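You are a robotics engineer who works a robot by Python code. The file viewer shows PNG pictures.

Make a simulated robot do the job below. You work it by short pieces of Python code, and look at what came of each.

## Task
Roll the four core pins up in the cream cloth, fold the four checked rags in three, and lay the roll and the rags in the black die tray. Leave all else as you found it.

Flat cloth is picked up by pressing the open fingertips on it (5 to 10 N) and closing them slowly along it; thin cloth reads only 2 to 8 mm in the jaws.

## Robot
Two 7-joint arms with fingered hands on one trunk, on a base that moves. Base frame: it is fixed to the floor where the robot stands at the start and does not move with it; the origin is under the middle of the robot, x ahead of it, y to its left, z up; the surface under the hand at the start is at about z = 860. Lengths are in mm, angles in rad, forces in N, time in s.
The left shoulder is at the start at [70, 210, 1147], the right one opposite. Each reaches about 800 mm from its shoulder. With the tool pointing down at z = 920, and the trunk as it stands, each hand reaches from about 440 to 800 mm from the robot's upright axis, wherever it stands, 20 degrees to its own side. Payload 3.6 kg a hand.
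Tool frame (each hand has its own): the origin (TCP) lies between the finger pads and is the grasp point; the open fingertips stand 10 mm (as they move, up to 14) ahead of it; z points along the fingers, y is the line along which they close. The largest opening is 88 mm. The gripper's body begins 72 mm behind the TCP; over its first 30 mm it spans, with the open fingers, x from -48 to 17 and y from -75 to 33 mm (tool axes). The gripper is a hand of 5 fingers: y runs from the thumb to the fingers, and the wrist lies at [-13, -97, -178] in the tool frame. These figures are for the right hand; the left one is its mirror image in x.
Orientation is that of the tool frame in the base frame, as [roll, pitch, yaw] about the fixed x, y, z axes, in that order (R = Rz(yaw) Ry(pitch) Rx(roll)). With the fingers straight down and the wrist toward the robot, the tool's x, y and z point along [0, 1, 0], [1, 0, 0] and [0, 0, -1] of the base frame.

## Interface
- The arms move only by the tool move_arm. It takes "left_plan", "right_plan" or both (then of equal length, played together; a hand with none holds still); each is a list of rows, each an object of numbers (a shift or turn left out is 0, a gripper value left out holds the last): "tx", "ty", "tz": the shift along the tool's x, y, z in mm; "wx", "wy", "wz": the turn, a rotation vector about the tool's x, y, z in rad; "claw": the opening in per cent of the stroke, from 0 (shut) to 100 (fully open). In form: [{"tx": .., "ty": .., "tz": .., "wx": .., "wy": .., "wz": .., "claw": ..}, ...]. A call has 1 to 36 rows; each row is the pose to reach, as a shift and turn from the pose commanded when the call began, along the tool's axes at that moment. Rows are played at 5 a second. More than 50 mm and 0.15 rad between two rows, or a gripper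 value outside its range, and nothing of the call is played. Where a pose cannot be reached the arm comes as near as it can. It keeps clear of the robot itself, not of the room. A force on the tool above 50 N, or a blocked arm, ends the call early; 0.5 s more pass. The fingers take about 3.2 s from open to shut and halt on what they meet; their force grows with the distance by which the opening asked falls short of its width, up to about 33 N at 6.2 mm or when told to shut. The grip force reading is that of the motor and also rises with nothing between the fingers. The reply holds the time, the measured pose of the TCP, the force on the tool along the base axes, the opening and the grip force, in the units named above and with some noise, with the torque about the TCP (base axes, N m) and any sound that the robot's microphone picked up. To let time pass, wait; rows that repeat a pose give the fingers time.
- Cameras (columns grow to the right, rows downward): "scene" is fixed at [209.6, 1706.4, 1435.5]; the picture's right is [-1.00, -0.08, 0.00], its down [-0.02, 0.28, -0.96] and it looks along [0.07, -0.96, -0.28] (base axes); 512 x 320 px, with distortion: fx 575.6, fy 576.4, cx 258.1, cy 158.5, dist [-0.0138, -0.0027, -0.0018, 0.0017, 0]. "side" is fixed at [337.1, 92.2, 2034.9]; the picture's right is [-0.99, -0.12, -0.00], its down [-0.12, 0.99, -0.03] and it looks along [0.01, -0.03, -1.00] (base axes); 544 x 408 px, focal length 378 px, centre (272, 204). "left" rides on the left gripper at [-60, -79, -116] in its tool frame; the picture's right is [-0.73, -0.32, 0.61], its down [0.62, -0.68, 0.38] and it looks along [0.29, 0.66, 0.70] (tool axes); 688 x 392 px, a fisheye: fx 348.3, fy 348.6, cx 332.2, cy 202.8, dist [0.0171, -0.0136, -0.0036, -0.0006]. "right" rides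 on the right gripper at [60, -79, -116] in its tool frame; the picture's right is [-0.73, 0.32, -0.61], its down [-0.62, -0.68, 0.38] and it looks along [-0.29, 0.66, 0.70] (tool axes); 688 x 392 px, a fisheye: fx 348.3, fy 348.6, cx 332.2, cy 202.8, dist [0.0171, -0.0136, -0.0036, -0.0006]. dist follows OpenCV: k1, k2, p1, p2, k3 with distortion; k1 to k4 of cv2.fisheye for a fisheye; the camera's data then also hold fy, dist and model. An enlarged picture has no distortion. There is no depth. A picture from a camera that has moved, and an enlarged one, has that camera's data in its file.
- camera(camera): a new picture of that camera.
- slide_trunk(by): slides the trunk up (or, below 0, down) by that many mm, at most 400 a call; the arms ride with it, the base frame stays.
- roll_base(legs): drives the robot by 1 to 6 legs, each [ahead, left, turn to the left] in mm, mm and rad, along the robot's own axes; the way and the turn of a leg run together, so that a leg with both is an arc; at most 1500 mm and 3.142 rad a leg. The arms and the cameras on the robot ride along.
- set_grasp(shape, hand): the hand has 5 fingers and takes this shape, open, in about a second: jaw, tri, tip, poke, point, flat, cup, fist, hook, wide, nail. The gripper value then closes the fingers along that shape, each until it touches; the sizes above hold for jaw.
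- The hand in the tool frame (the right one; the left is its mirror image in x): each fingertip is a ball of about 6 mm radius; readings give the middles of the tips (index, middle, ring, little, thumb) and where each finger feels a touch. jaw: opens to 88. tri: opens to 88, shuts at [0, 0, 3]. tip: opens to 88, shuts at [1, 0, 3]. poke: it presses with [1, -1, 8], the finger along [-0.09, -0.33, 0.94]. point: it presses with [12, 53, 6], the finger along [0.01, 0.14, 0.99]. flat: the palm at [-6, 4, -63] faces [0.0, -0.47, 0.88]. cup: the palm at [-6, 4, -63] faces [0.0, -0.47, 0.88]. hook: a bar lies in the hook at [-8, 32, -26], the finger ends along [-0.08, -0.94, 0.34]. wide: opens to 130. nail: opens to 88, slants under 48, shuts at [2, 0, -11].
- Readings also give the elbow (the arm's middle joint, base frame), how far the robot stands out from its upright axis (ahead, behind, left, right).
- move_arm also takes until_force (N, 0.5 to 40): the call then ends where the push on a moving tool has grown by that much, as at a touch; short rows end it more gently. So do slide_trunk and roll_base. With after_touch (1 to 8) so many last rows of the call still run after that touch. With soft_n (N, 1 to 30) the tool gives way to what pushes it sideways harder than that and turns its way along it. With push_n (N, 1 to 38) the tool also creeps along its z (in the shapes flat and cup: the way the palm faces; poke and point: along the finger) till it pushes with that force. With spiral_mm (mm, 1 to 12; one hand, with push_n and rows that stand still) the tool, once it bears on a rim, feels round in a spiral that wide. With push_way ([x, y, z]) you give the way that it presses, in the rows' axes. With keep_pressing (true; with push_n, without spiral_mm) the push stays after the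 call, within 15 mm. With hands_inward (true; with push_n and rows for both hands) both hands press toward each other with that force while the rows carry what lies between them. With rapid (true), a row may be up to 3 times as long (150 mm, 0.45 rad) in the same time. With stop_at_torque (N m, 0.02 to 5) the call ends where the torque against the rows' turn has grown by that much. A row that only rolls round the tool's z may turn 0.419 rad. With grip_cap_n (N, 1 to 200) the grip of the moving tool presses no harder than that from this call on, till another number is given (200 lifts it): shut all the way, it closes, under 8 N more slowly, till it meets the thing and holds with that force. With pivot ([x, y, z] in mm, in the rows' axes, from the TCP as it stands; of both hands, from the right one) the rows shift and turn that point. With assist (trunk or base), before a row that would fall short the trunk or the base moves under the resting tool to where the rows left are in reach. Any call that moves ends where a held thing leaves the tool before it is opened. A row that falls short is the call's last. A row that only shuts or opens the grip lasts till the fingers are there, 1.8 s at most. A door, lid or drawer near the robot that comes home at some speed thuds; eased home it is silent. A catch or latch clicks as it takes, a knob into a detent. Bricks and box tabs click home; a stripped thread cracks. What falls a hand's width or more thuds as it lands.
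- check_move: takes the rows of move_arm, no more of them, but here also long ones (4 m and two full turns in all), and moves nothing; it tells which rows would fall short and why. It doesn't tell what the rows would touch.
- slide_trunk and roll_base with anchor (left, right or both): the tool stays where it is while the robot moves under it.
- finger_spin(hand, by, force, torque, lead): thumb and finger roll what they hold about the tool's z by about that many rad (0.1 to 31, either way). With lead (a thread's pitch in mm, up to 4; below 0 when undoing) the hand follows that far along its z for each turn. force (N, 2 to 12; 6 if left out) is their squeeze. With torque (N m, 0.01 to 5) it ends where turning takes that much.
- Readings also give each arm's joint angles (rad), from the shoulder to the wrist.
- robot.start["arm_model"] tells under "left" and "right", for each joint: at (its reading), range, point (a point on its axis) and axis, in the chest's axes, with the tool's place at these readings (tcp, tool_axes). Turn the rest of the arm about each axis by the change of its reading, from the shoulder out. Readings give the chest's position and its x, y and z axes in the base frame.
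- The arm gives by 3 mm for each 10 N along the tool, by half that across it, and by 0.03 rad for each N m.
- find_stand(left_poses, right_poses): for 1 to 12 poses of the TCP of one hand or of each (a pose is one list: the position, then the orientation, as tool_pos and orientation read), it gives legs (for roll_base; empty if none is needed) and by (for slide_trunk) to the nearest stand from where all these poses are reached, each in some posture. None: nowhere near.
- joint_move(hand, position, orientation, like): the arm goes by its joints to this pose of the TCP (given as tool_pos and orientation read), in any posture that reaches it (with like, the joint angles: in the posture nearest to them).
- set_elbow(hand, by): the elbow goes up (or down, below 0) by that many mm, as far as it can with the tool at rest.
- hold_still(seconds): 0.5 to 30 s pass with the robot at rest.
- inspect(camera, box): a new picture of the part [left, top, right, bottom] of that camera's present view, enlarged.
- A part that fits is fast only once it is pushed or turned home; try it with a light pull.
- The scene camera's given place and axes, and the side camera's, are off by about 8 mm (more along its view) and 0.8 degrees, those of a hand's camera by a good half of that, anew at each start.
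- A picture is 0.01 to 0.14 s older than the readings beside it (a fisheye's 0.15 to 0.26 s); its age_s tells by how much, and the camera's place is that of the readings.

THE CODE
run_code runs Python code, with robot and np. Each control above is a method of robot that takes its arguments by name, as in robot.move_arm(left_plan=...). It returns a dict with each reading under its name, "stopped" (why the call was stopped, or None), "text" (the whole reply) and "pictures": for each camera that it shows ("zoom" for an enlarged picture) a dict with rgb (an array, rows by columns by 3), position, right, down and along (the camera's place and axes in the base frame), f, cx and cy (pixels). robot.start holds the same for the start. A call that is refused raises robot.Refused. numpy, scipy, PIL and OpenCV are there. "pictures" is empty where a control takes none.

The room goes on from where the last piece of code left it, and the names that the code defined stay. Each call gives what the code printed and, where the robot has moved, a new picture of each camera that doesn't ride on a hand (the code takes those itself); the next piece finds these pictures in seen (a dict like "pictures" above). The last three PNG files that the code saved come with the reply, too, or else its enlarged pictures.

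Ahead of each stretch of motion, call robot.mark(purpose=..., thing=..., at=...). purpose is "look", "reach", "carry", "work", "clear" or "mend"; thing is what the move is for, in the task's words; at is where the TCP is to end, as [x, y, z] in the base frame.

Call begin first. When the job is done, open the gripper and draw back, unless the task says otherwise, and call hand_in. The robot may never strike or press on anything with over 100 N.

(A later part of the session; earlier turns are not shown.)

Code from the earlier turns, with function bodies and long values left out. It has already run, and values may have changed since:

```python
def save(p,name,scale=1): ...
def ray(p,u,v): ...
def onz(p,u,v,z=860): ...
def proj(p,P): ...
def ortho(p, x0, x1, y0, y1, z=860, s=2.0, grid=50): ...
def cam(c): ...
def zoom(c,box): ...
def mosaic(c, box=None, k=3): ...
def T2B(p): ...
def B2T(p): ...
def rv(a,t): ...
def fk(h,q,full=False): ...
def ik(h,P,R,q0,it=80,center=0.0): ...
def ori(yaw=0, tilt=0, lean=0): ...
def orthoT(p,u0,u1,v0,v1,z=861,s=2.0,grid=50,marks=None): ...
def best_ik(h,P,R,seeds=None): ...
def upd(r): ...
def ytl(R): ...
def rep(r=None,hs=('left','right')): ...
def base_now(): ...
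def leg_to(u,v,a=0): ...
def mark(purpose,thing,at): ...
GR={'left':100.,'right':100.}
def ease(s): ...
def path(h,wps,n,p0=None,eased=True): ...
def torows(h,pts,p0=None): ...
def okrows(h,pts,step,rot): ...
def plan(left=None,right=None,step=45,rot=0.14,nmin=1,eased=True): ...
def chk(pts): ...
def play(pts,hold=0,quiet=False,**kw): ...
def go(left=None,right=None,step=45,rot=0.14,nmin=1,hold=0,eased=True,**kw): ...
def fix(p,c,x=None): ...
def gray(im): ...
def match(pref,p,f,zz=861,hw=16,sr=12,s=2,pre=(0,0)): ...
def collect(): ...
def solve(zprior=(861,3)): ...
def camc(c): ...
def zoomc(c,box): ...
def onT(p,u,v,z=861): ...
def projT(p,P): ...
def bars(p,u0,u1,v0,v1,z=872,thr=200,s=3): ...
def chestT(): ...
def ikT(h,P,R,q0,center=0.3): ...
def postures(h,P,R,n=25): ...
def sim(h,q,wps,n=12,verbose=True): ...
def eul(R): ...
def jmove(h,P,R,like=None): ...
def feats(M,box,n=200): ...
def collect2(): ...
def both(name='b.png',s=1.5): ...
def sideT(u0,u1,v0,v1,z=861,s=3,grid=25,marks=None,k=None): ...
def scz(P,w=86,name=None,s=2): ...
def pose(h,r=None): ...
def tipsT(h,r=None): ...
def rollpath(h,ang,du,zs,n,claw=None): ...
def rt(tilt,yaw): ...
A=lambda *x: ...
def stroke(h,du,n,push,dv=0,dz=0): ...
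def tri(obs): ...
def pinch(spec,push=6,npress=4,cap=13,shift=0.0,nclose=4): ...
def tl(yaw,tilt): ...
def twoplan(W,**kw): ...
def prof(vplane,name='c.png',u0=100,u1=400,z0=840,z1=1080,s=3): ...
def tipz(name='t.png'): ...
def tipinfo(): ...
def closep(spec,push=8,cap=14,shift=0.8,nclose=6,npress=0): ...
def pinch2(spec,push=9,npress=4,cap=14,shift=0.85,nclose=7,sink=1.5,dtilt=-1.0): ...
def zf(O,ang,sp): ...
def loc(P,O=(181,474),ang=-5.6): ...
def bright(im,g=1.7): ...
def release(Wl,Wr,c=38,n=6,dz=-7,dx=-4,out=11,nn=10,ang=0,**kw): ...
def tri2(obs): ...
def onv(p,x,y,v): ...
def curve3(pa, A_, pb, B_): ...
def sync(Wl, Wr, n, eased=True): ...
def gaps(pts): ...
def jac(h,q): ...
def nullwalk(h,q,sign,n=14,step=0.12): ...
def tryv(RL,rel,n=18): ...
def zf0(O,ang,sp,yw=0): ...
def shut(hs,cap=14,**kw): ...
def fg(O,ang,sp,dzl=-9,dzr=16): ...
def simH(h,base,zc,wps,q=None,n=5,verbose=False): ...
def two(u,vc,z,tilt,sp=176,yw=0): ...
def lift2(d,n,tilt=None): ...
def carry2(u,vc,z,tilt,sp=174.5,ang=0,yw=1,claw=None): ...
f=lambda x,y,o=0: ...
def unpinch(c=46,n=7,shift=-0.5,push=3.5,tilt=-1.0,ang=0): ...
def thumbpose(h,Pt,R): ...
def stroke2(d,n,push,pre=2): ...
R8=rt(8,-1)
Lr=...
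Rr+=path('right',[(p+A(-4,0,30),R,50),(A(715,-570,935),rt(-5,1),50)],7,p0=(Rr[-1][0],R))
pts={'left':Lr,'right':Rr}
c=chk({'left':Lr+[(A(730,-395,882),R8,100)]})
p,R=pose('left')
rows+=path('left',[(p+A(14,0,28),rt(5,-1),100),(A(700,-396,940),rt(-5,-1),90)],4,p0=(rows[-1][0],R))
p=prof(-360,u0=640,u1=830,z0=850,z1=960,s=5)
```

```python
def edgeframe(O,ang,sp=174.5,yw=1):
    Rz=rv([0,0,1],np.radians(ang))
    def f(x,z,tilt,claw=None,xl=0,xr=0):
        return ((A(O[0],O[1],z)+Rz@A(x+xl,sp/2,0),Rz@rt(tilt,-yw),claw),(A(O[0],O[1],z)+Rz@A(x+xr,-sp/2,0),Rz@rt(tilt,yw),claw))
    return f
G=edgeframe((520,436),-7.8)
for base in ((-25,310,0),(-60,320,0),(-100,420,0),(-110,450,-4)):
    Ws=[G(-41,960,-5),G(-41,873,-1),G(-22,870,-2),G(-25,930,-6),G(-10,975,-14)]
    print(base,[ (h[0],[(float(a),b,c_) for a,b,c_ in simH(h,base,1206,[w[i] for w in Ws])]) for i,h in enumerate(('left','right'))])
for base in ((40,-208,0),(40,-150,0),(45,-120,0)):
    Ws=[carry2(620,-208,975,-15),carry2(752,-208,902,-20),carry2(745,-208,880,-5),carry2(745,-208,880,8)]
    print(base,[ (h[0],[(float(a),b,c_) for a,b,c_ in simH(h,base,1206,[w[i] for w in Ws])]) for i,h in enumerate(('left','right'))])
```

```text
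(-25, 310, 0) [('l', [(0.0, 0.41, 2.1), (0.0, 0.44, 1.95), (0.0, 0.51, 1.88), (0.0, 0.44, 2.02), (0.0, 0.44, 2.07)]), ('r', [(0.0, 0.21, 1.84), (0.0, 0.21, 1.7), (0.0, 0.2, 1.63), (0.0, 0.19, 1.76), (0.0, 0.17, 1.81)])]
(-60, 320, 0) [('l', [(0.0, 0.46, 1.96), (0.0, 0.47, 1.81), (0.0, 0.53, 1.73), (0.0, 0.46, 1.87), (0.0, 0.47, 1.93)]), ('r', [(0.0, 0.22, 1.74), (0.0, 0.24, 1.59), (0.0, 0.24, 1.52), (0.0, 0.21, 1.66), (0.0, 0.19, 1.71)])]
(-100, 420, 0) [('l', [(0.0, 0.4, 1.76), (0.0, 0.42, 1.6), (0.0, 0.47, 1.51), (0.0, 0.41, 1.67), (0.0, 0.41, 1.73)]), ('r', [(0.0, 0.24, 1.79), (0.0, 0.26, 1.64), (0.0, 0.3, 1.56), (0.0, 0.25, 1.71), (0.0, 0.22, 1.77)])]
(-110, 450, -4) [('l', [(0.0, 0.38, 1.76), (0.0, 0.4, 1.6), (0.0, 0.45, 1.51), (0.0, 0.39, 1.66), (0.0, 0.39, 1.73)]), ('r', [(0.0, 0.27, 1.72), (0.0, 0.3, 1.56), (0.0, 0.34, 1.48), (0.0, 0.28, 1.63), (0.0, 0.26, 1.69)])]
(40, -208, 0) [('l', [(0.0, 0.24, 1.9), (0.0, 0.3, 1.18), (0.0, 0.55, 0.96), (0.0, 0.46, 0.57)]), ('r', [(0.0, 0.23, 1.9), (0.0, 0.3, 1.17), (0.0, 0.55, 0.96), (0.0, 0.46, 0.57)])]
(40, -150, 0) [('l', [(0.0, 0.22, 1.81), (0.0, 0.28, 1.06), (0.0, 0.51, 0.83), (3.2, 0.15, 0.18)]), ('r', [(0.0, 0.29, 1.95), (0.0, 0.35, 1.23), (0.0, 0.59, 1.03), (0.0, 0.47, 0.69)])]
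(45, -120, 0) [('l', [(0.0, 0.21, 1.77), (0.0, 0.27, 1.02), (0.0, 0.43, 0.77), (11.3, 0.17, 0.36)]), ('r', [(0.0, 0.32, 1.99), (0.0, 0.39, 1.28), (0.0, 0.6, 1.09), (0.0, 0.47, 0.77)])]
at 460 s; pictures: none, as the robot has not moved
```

```python
def relto(w,base):
    # waypoint pair given for the stand `base`, brought to the present stand
    bu,bv,ba=base_now(); Rd=rv([0,0,1],ba-np.radians(base[2]))
    return tuple((A(bu,bv,0)+Rd@(x[0]-A(base[0],base[1],0)),Rd@x[1],x[2]) for x in w)
base=(-40,305,0)
w=relto(G(-41,962,-5,claw=50),base)
pl,Rl=pose('left'); pr,Rr_=pose('right')
pts=plan(left=[(pl+A(-25,25,18),Rl,80),w[0]],right=[(pr+A(-25,25,22),Rr_,50),w[1]],nmin=7); print(len(pts['left']),gaps(pts)); c=chk(pts); assert 'every row' in c['text']
mark('reach','grey checked rag',G(-41,873,-1)[1][0])
r=play(pts,quiet=True); print(r['stopped'])
r=upd(robot.roll_base(legs=[leg_to(*base)])); print(r['stopped'],base_now())
assert r['stopped'] is None
W=[G(-41,900,-2,50),G(-41,873,-1,50)]
pts=sync([w[0] for w in W],[w[1] for w in W],6); c=chk(pts); assert 'every row' in c['text']
r=play(pts,hold=1)
zl,zr=tipz()
p=prof(565,u0=400,u1=580,z0=845,z1=960,s=5)
print(np.round(tipsT('left')),np.round(tipsT('right')))
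```

```text
7 [174. 172. 171. 171. 171. 173. 174.]
check: every row is in reach
left fingertips at the last pose, as now bent (base frame): [[644.0, -173.0, 962.0], [645.0, -159.0, 962.0], [645.0, -145.0, 966.0], [643.0, -132.0, 980.0], [552.0, -164.0, 956.0]]
right fingertips at the last pose, as now bent (base frame): [[622.0, -335.0, 961.0], [622.0, -349.0, 961.0], [621.0, -363.0, 963.0], [622.0, -375.0, 974.0], [565.0, -340.0, 956.0]]
None
None (np.float64(-44.59582703011331), np.float64(310.1995844798961), np.float64(-0.001664746745924317))
check: every row is in reach
left fingertips at the last pose, as now bent (base frame): [[453.0, 575.0, 870.0], [455.0, 589.0, 870.0], [456.0, 603.0, 873.0], [458.0, 616.0, 883.0], [398.0, 582.0, 869.0]]
right fingertips at the last pose, as now bent (base frame): [[451.0, 412.0, 870.0], [451.0, 398.0, 870.0], [451.0, 384.0, 872.0], [453.0, 372.0, 883.0], [394.0, 407.0, 869.0]]
t 468.5 stopped: None
  left [491.4 527.7 872.9] ytl [-8.8 -1.3 -0.1] F [0.2 0.5 0. ] w 43.4 gf 0.1 q [1.12, 1.0, -1.51, 1.9, 0.65, -0.92, 1.03]
  right [467.6 355.2 873.1] ytl [-6.8 -1.2  0. ] F [0.  0.3 0.3] w 43.9 gf 0.2 q [1.63, 0.06, -2.15, 1.66, 0.87, -1.2, 2.04]
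  | left joints allow a turn about the tool's z of: [2.094, -2.269] | right joints allow a turn about the tool's z of: [1.047, -1.222] | stops so far: 1
[[517. 519. 870.]
 [520. 532. 871.]
 [524. 545. 874.]
 [526. 559. 884.]
 [463. 532. 869.]] [[496. 357. 871.]
 [494. 343. 871.]
 [493. 329. 873.]
 [493. 317. 884.]
 [440. 358. 869.]]
at 469 s; pictures: scene, side, t.png, c.png
```

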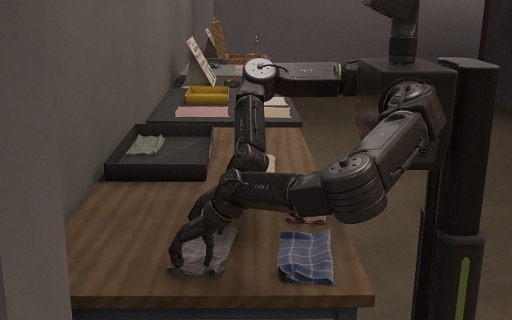

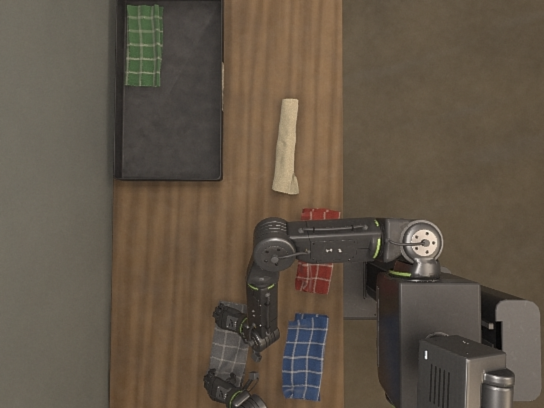

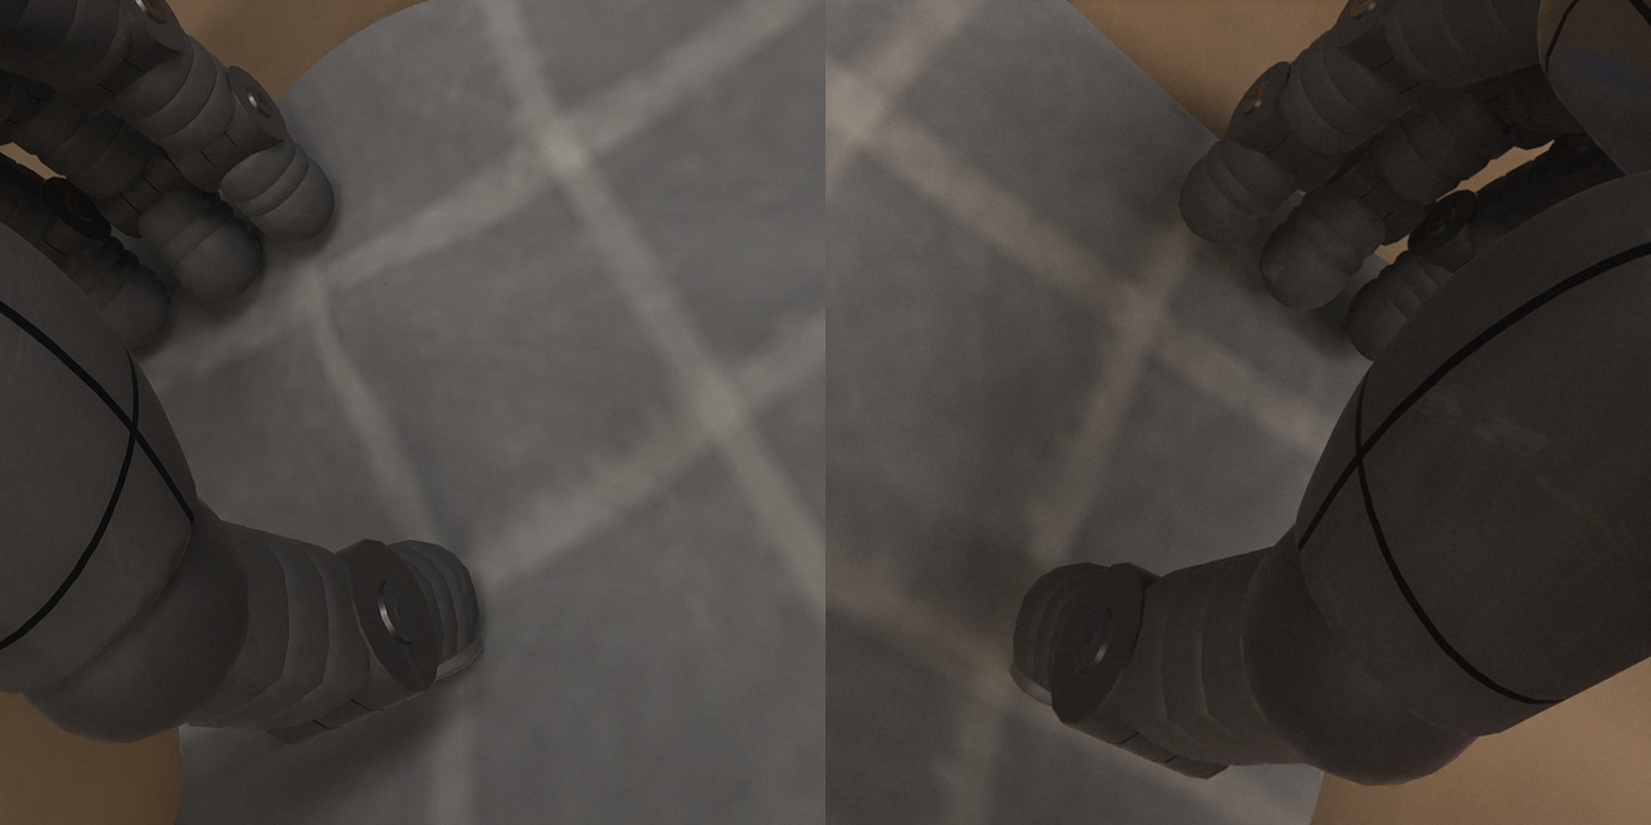

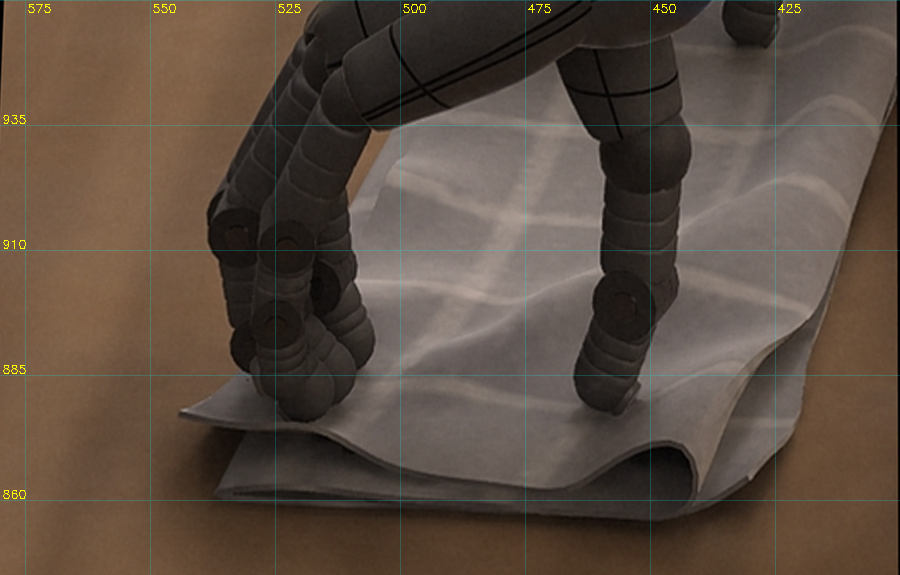

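```python
w=G(-41,872,-1)
mark('reach','grey checked rag',G(-22,869,-2)[1][0])
r=pinch2({'left':w[0][:2],'right':w[1][:2]},push=9,npress=3,cap=14,shift=0.85,nclose=8,sink=1.5,dtilt=-1)
p=prof(565,u0=400,u1=580,z0=845,z1=960,s=5)
zl,zr=both()
```

```text
t 471.8 stopped: None
  left [508.5 524.2 867.1] ytl [-8.9 -1.7 -0.2] F [-2.3 -0.3  9.2] w 8.8 gf 13.9 q [1.13, 0.95, -1.5, 1.81, 0.68, -0.9, 1.0]
  right [485.6 353.  866. ] ytl [-6.9 -1.9  0.2] F [-2.1  1.  10.5] w 12.3 gf 14.2 q [1.61, 0.06, -2.15, 1.58, 0.86, -1.16, 1.99]
  | left_mean force: [-2.38, -0.2, 9.62] | right_mean force: [-2.42, -0.01, 10.11] | left joints allow a turn about the tool's z of: [0.524, -2.094] | right joints allow a turn about the tool's z of: [1.047, -1.047] | stops so far: 1
at 472 s; pictures: scene, side, c.png, b.png
```

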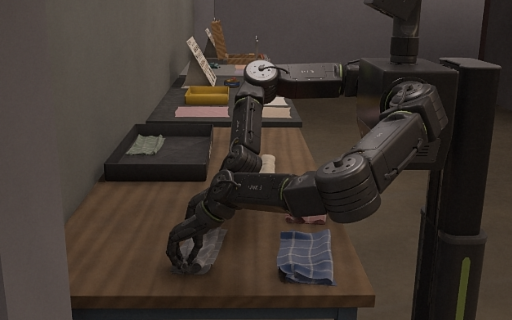

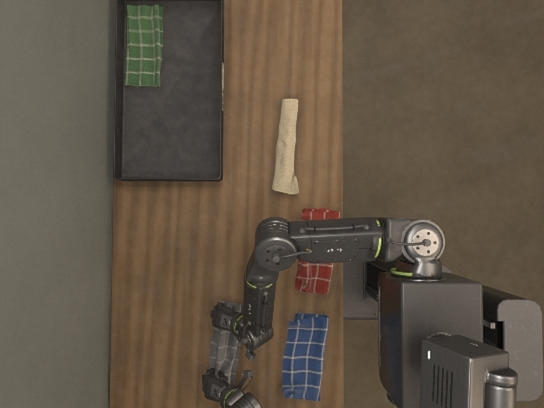

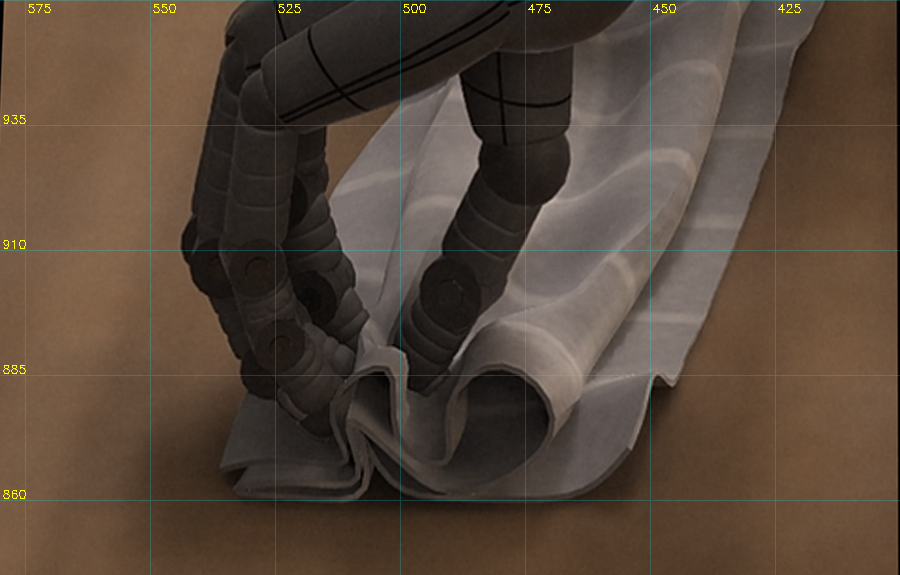

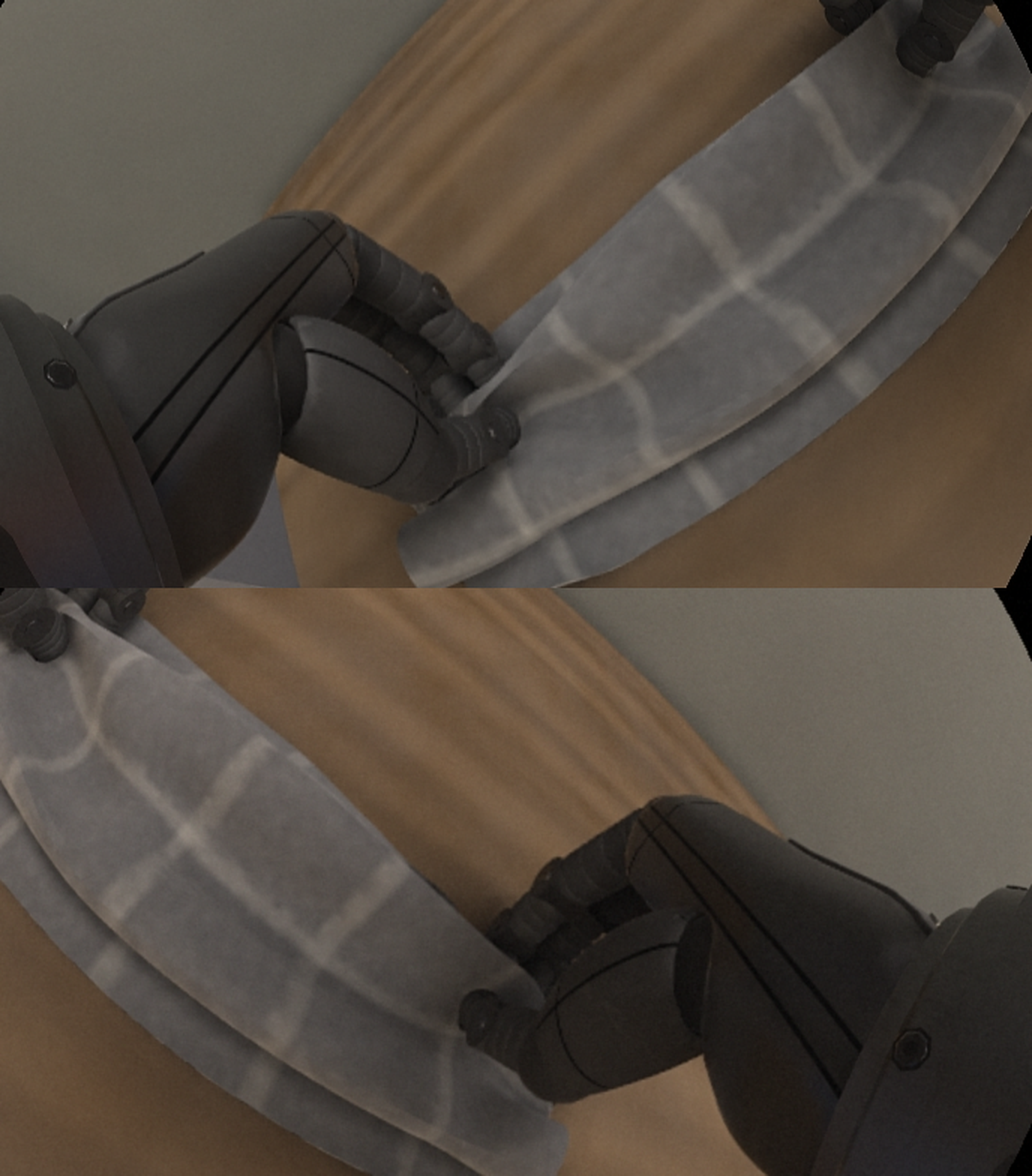

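```python
pts=lift2((-4,0,38),5)
mark('carry','grey checked rag',pts['right'][-1][0])
r=play(pts,hold=0)
p=prof(565,u0=400,u1=580,z0=845,z1=960,s=5)
zl,zr=both()
```

```text
t 473.4 stopped: None
  left [505.6 524.7 904.6] ytl [-8.8 -1.5 -0.1] F [-0.1  0.1 -0.7] w 4.5 gf 13.6 q [1.17, 0.99, -1.48, 1.89, 0.73, -0.96, 0.98]
  right [482.3 353.3 903.4] ytl [-6.8 -1.6  0. ] F [-0.2  0.3 -0.5] w 6.3 gf 14.4 q [1.68, 0.08, -2.1, 1.65, 0.91, -1.2, 1.97]
  | left joints allow a turn about the tool's z of: [1.92, -2.094] | right joints allow a turn about the tool's z of: [1.047, -1.047] | stops so far: 1
at 474 s; pictures: scene, side, c.png, b.png
```

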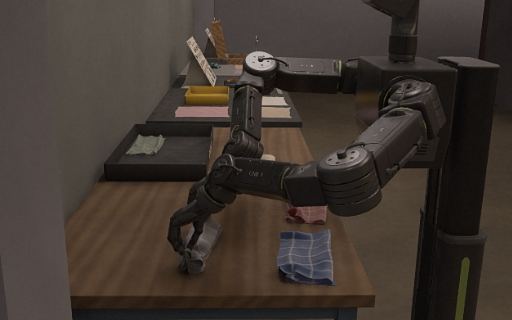

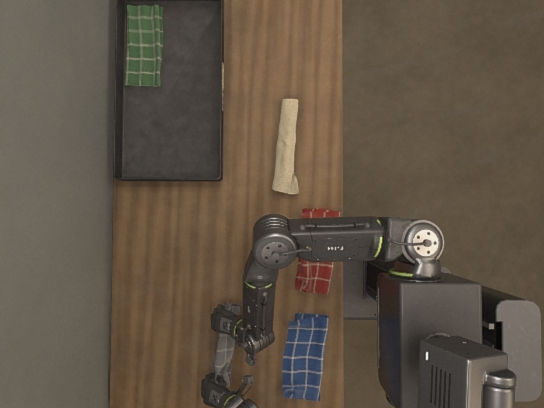

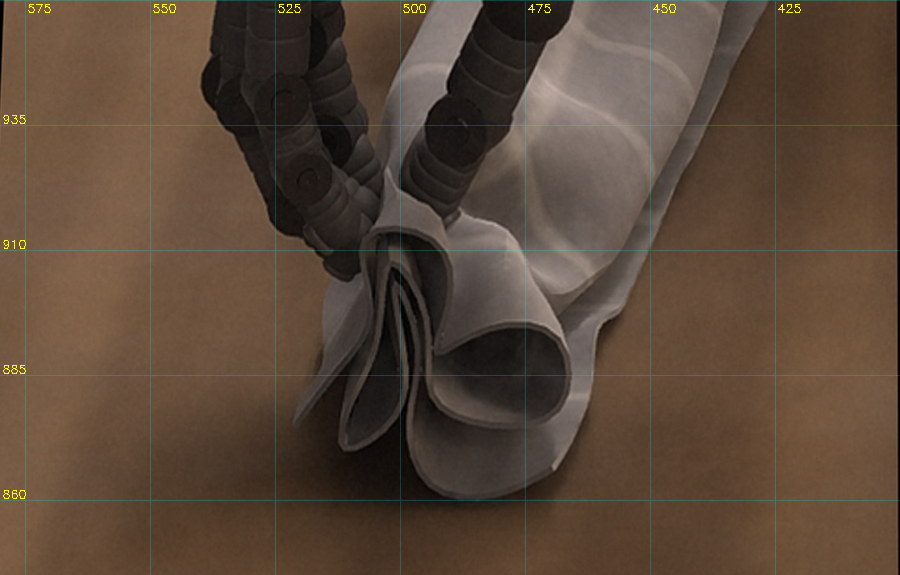

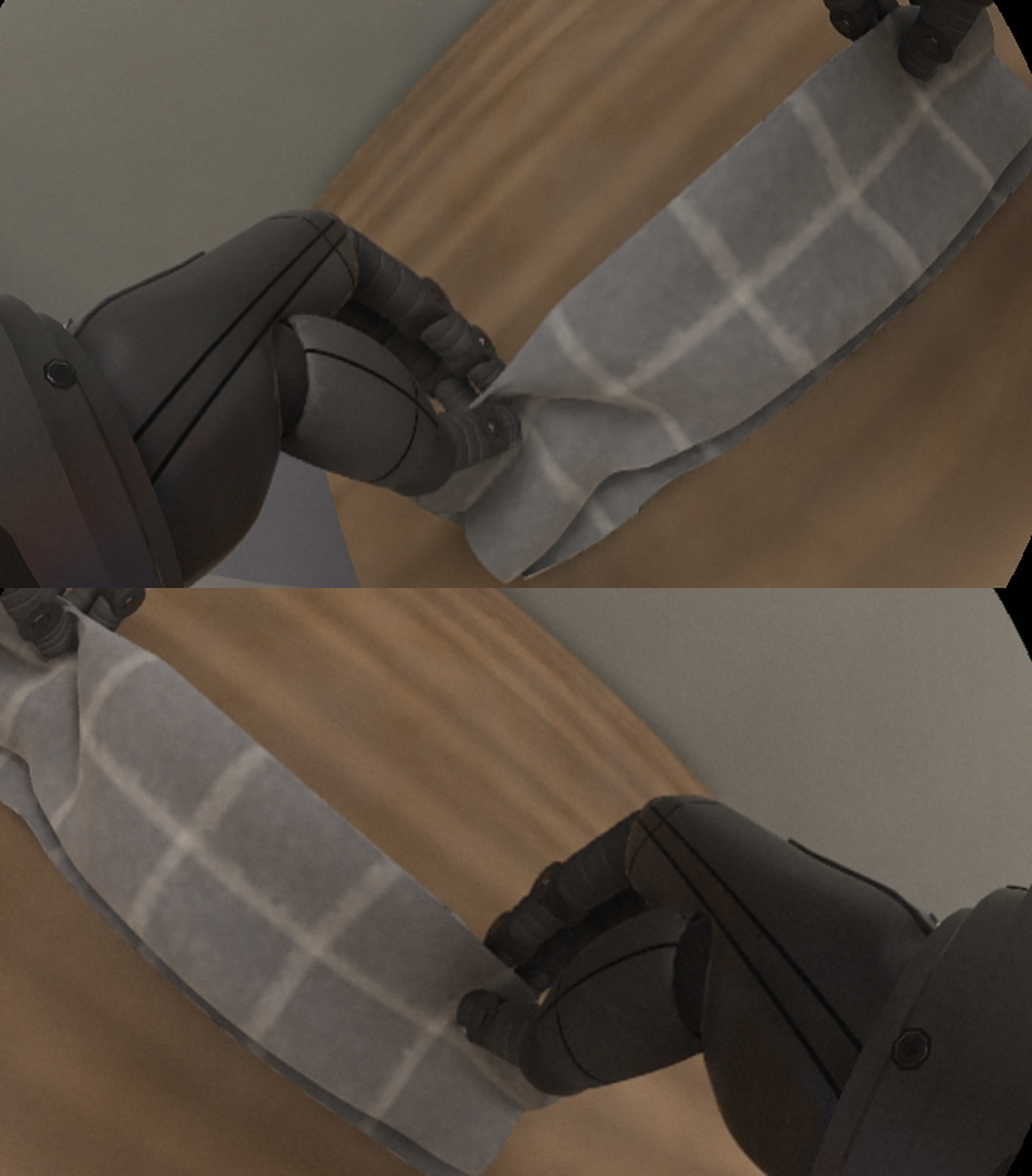

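```python
SP=173
W=[carry2(494,436,950,-6,sp=SP,ang=-6.5),carry2(515,385,1012,-15,sp=SP,ang=-2),carry2(530,330,1015,-17,sp=SP)]
pts=sync([w[0] for w in W],[w[1] for w in W],9); print(gaps(pts)); c=chk(pts); assert 'every row' in c['text']
mark('carry','grey checked rag',A(745,-295,880))
r=play(pts)
p=prof(460,u0=450,u1=610,z0=910,z1=1050,s=5)
zl,zr=both()
```

```text
[173. 173. 173. 173. 173. 173. 173. 173. 173.]
check: every row is in reach
left fingertips at the last pose, as now bent (base frame): [[488.0, 472.0, 1013.0], [484.0, 485.0, 1013.0], [480.0, 498.0, 1015.0], [476.0, 511.0, 1026.0], [473.0, 474.0, 1012.0]]
right fingertips at the last pose, as now bent (base frame): [[508.0, 309.0, 1015.0], [508.0, 295.0, 1015.0], [506.0, 280.0, 1017.0], [505.0, 268.0, 1027.0], [494.0, 304.0, 1013.0]]
t 476.8 stopped: None
  left [ 530.   416.1 1014.2] ytl [ -1.3 -17.1   0.6] F [ 0.1 -0.8 -0.6] w 4.0 gf 13.6 q [1.32, 0.71, -1.44, 2.01, 0.47, -1.36, 1.33]
  right [ 529.7  242.3 1015.9] ytl [  1.  -17.   -0.5] F [-0.   0.6  0.5] w 4.3 gf 13.7 q [1.95, 0.47, -2.17, 1.97, 0.67, -1.11, 1.88]
  | left joints allow a turn about the tool's z of: [2.967, -2.094] | right joints allow a turn about the tool's z of: [1.92, -0.873] | stops so far: 1
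at 477 s; pictures: scene, side, c.png, b.png
```

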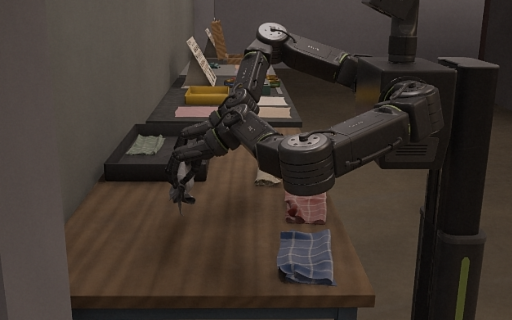

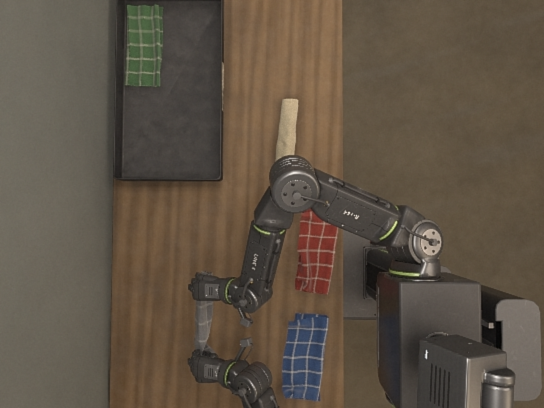

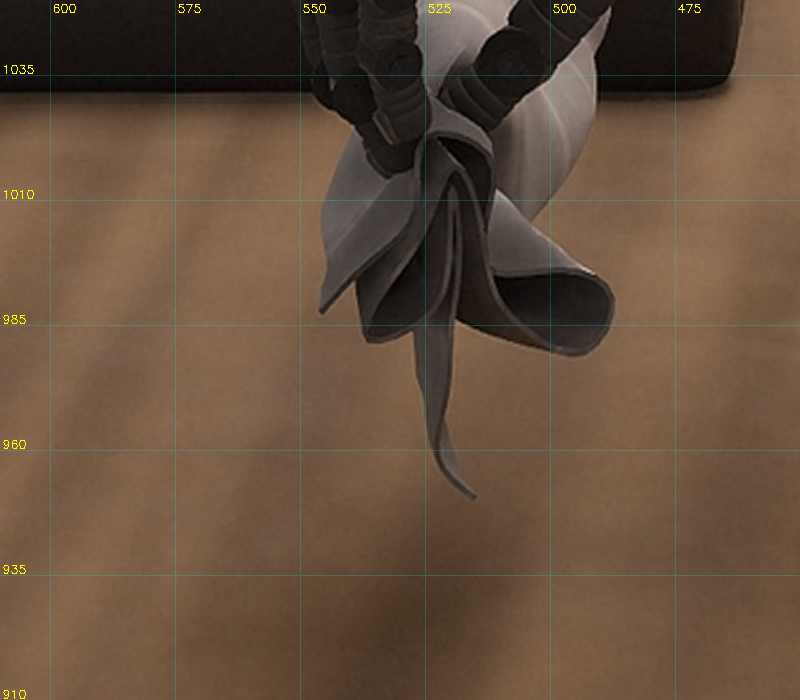

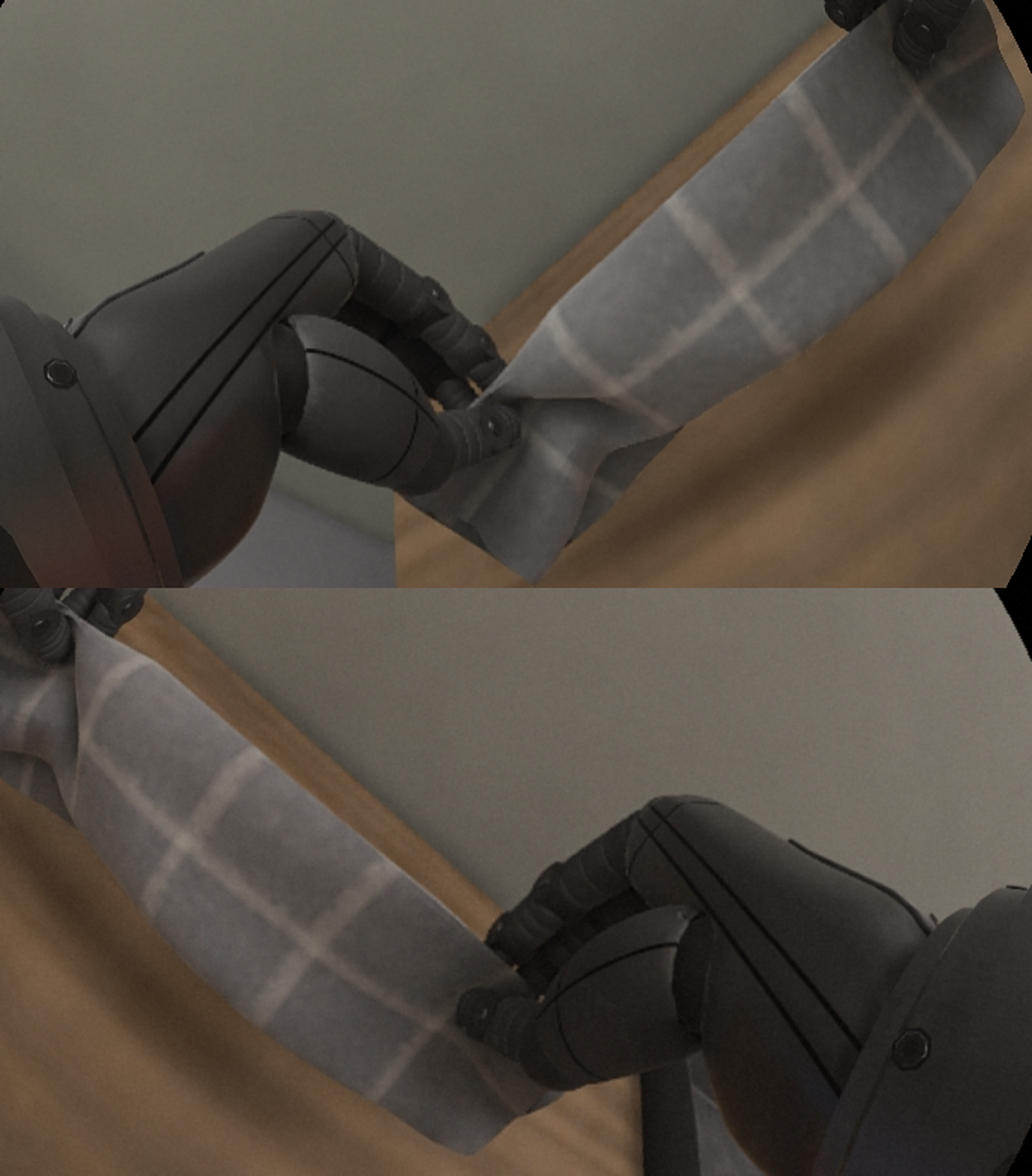

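```python
r=upd(robot.roll_base(legs=[leg_to(46,-212,0)])); print(r['stopped'],base_now()); rep(r)
assert r['stopped'] is None
pl,_=pose('left'); assert 590<pl[0]<650 and -140<pl[1]<-85
vc=-210
W=[carry2(640,vc+3,975,-18,sp=SP),carry2(680,vc,931,-18,sp=SP),carry2(716,vc,910,-19,sp=SP),carry2(746,vc,902,-20,sp=SP)]
pts=sync([w[0] for w in W],[w[1] for w in W],10); print(gaps(pts)); c=chk(pts); assert 'every row' in c['text']
r=play(pts)
p=prof(-80,u0=640,u1=830,z0=850,z1=990,s=4)
save(bright(sideT(620,840,-380,-40,866,3,25),1.4),'o.png')
zl,zr=both()
```

```text
None (np.float64(49.117317881704366), np.float64(-217.4957219903592), np.float64(-0.00466474674592432))
t 480.0 stopped: None
  left [ 619.1 -110.5 1013.6] ytl [ -1.3 -17.1   0.5] F [ 0.3 -0.9 -1.1] w 4.0 gf 14.0 q [1.32, 0.71, -1.44, 2.02, 0.47, -1.36, 1.33]
  right [ 619.1 -284.4 1015.9] ytl [  1.  -17.   -0.6] F [0.3 0.5 0. ] w 4.3 gf 14.0 q [1.95, 0.47, -2.17, 1.97, 0.67, -1.11, 1.88]
  | stops so far: 1
[174. 173. 173. 173. 173. 173. 173. 173. 173. 173.]
check: every row is in reach
left fingertips at the last pose, as now bent (base frame): [[766.0, -41.0, 901.0], [762.0, -27.0, 902.0], [758.0, -14.0, 903.0], [752.0, -1.0, 913.0], [751.0, -37.0, 900.0]]
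right fingertips at the last pose, as now bent (base frame): [[785.0, -203.0, 902.0], [785.0, -217.0, 901.0], [782.0, -230.0, 903.0], [781.0, -244.0, 913.0], [772.0, -207.0, 900.0]]
t 482.6 stopped: None
  left [ 746.2 -125.   902.4] ytl [ -1.  -19.9   0.6] F [-0.1 -0.1 -0.7] w 3.9 gf 14.5 q [1.2, 0.42, -1.5, 1.29, 0.29, -0.9, 1.31]
  right [ 745.6 -297.5  902.4] ytl [  1.  -20.   -0.4] F [-0.3  0.1  0.1] w 4.3 gf 13.8 q [1.58, 0.29, -2.17, 1.28, 0.47, -0.76, 1.81]
  | left joints allow a turn about the tool's z of: [0.698, -1.396] | right joints allow a turn about the tool's z of: [1.396, -1.571] | stops so far: 1
at 483 s; pictures: scene, side, c.png, o.png, b.png
```

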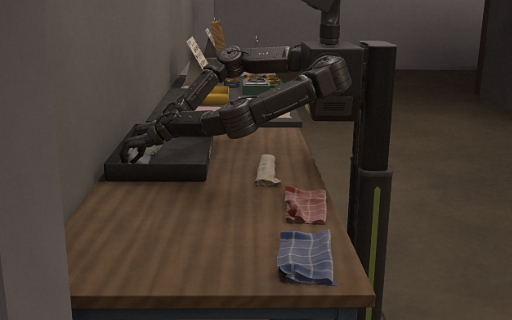

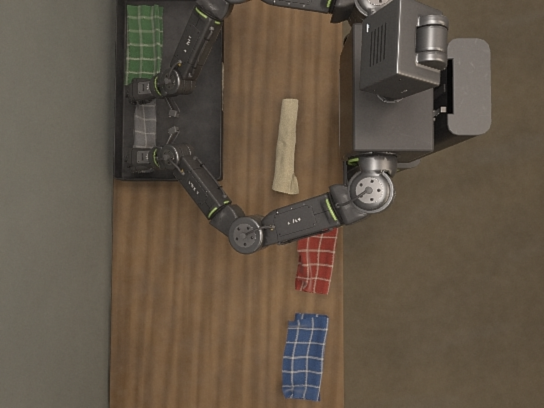

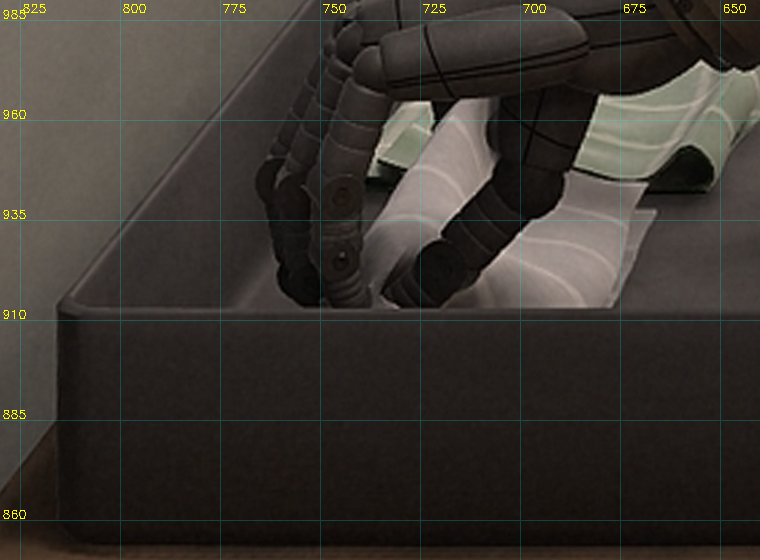

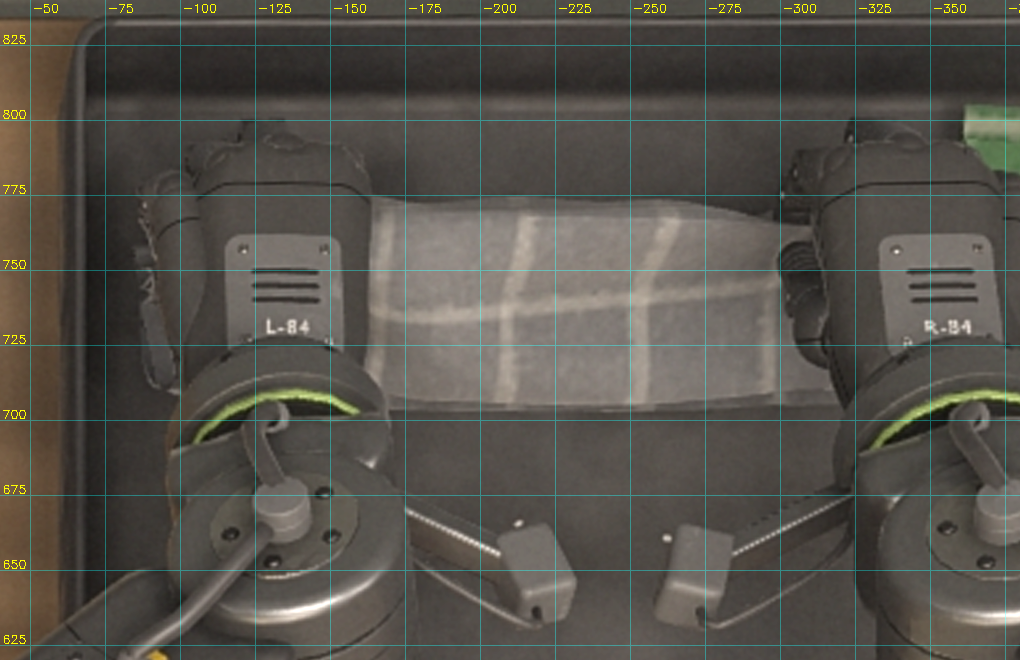

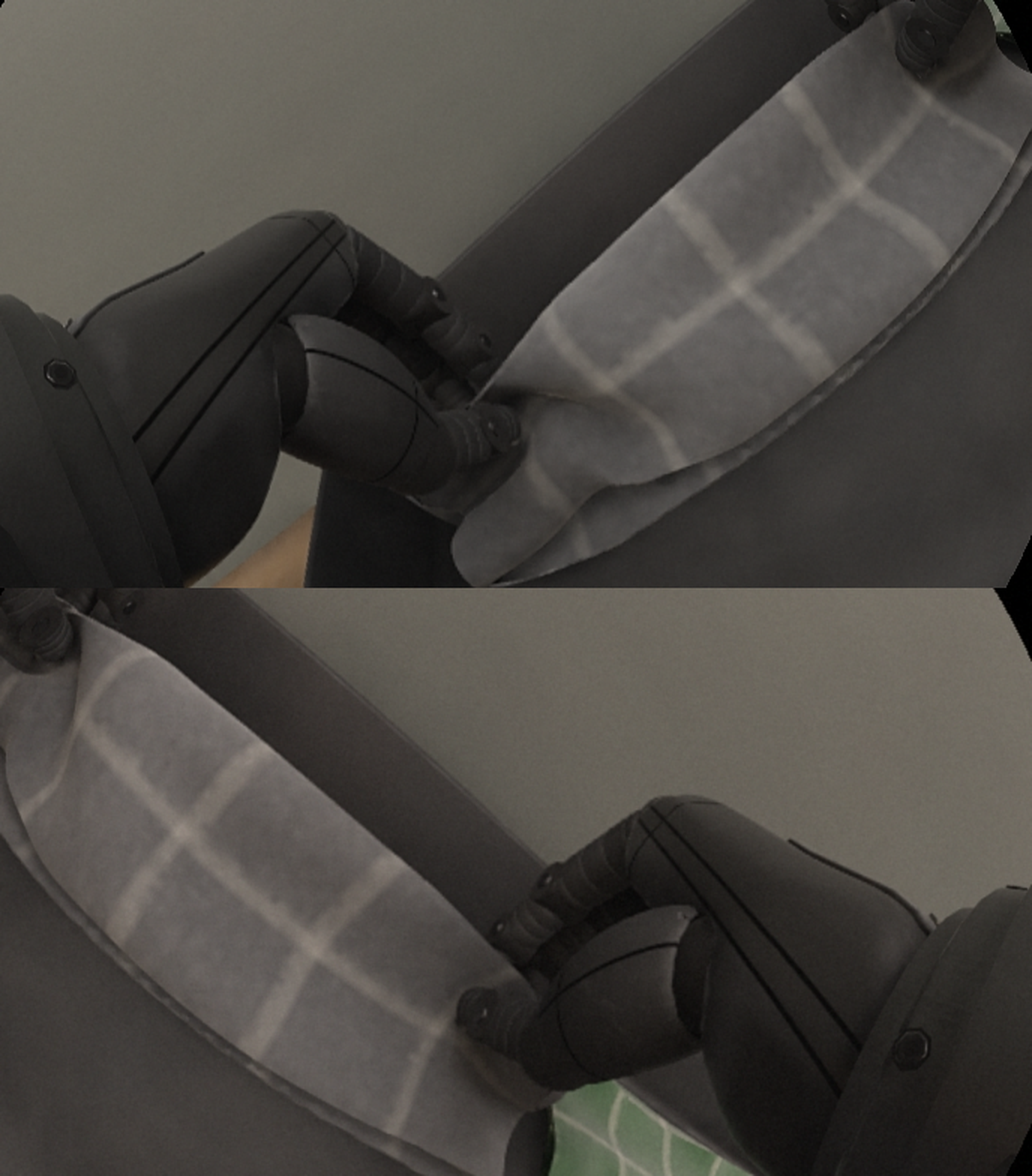

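```python
W=[carry2(740,vc,890,-19,sp=SP),carry2(734,vc,882,-11,sp=SP),carry2(742,vc,880.5,-2,sp=SP)]
pts=sync([w[0] for w in W],[w[1] for w in W],7); c=chk(pts); assert 'every row' in c['text']
r=play(pts)
save(bright(sideT(620,840,-380,-40,866,3,25),1.4),'o.png')
zl,zr=both()
```

```text
check: every row is in reach
left fingertips at the last pose, as now bent (base frame): [[761.0, -40.0, 877.0], [757.0, -26.0, 877.0], [754.0, -13.0, 879.0], [751.0, 0.0, 890.0], [746.0, -37.0, 879.0]]
right fingertips at the last pose, as now bent (base frame): [[781.0, -202.0, 877.0], [781.0, -216.0, 876.0], [779.0, -230.0, 879.0], [781.0, -243.0, 890.0], [767.0, -206.0, 879.0]]
t 484.5 stopped: None
  left [ 741.  -123.8  879.9] ytl [-1.4 -2.  -0.2] F [-1.8  0.   4.8] w 3.6 gf 14.2 q [1.25, 0.32, -1.49, 1.03, 0.78, -0.92, 0.93]
  right [ 742.5 -296.9  880.1] ytl [ 0.9 -2.   0.2] F [-1.3  1.2  3.9] w 4.0 gf 14.2 q [1.52, 0.22, -2.07, 0.99, 1.13, -0.69, 1.17]
  | left joints allow a turn about the tool's z of: [0.873, -0.873] | right joints allow a turn about the tool's z of: [0.873, -0.349] | stops so far: 1
at 485 s; pictures: scene, side, o.png, b.png
```

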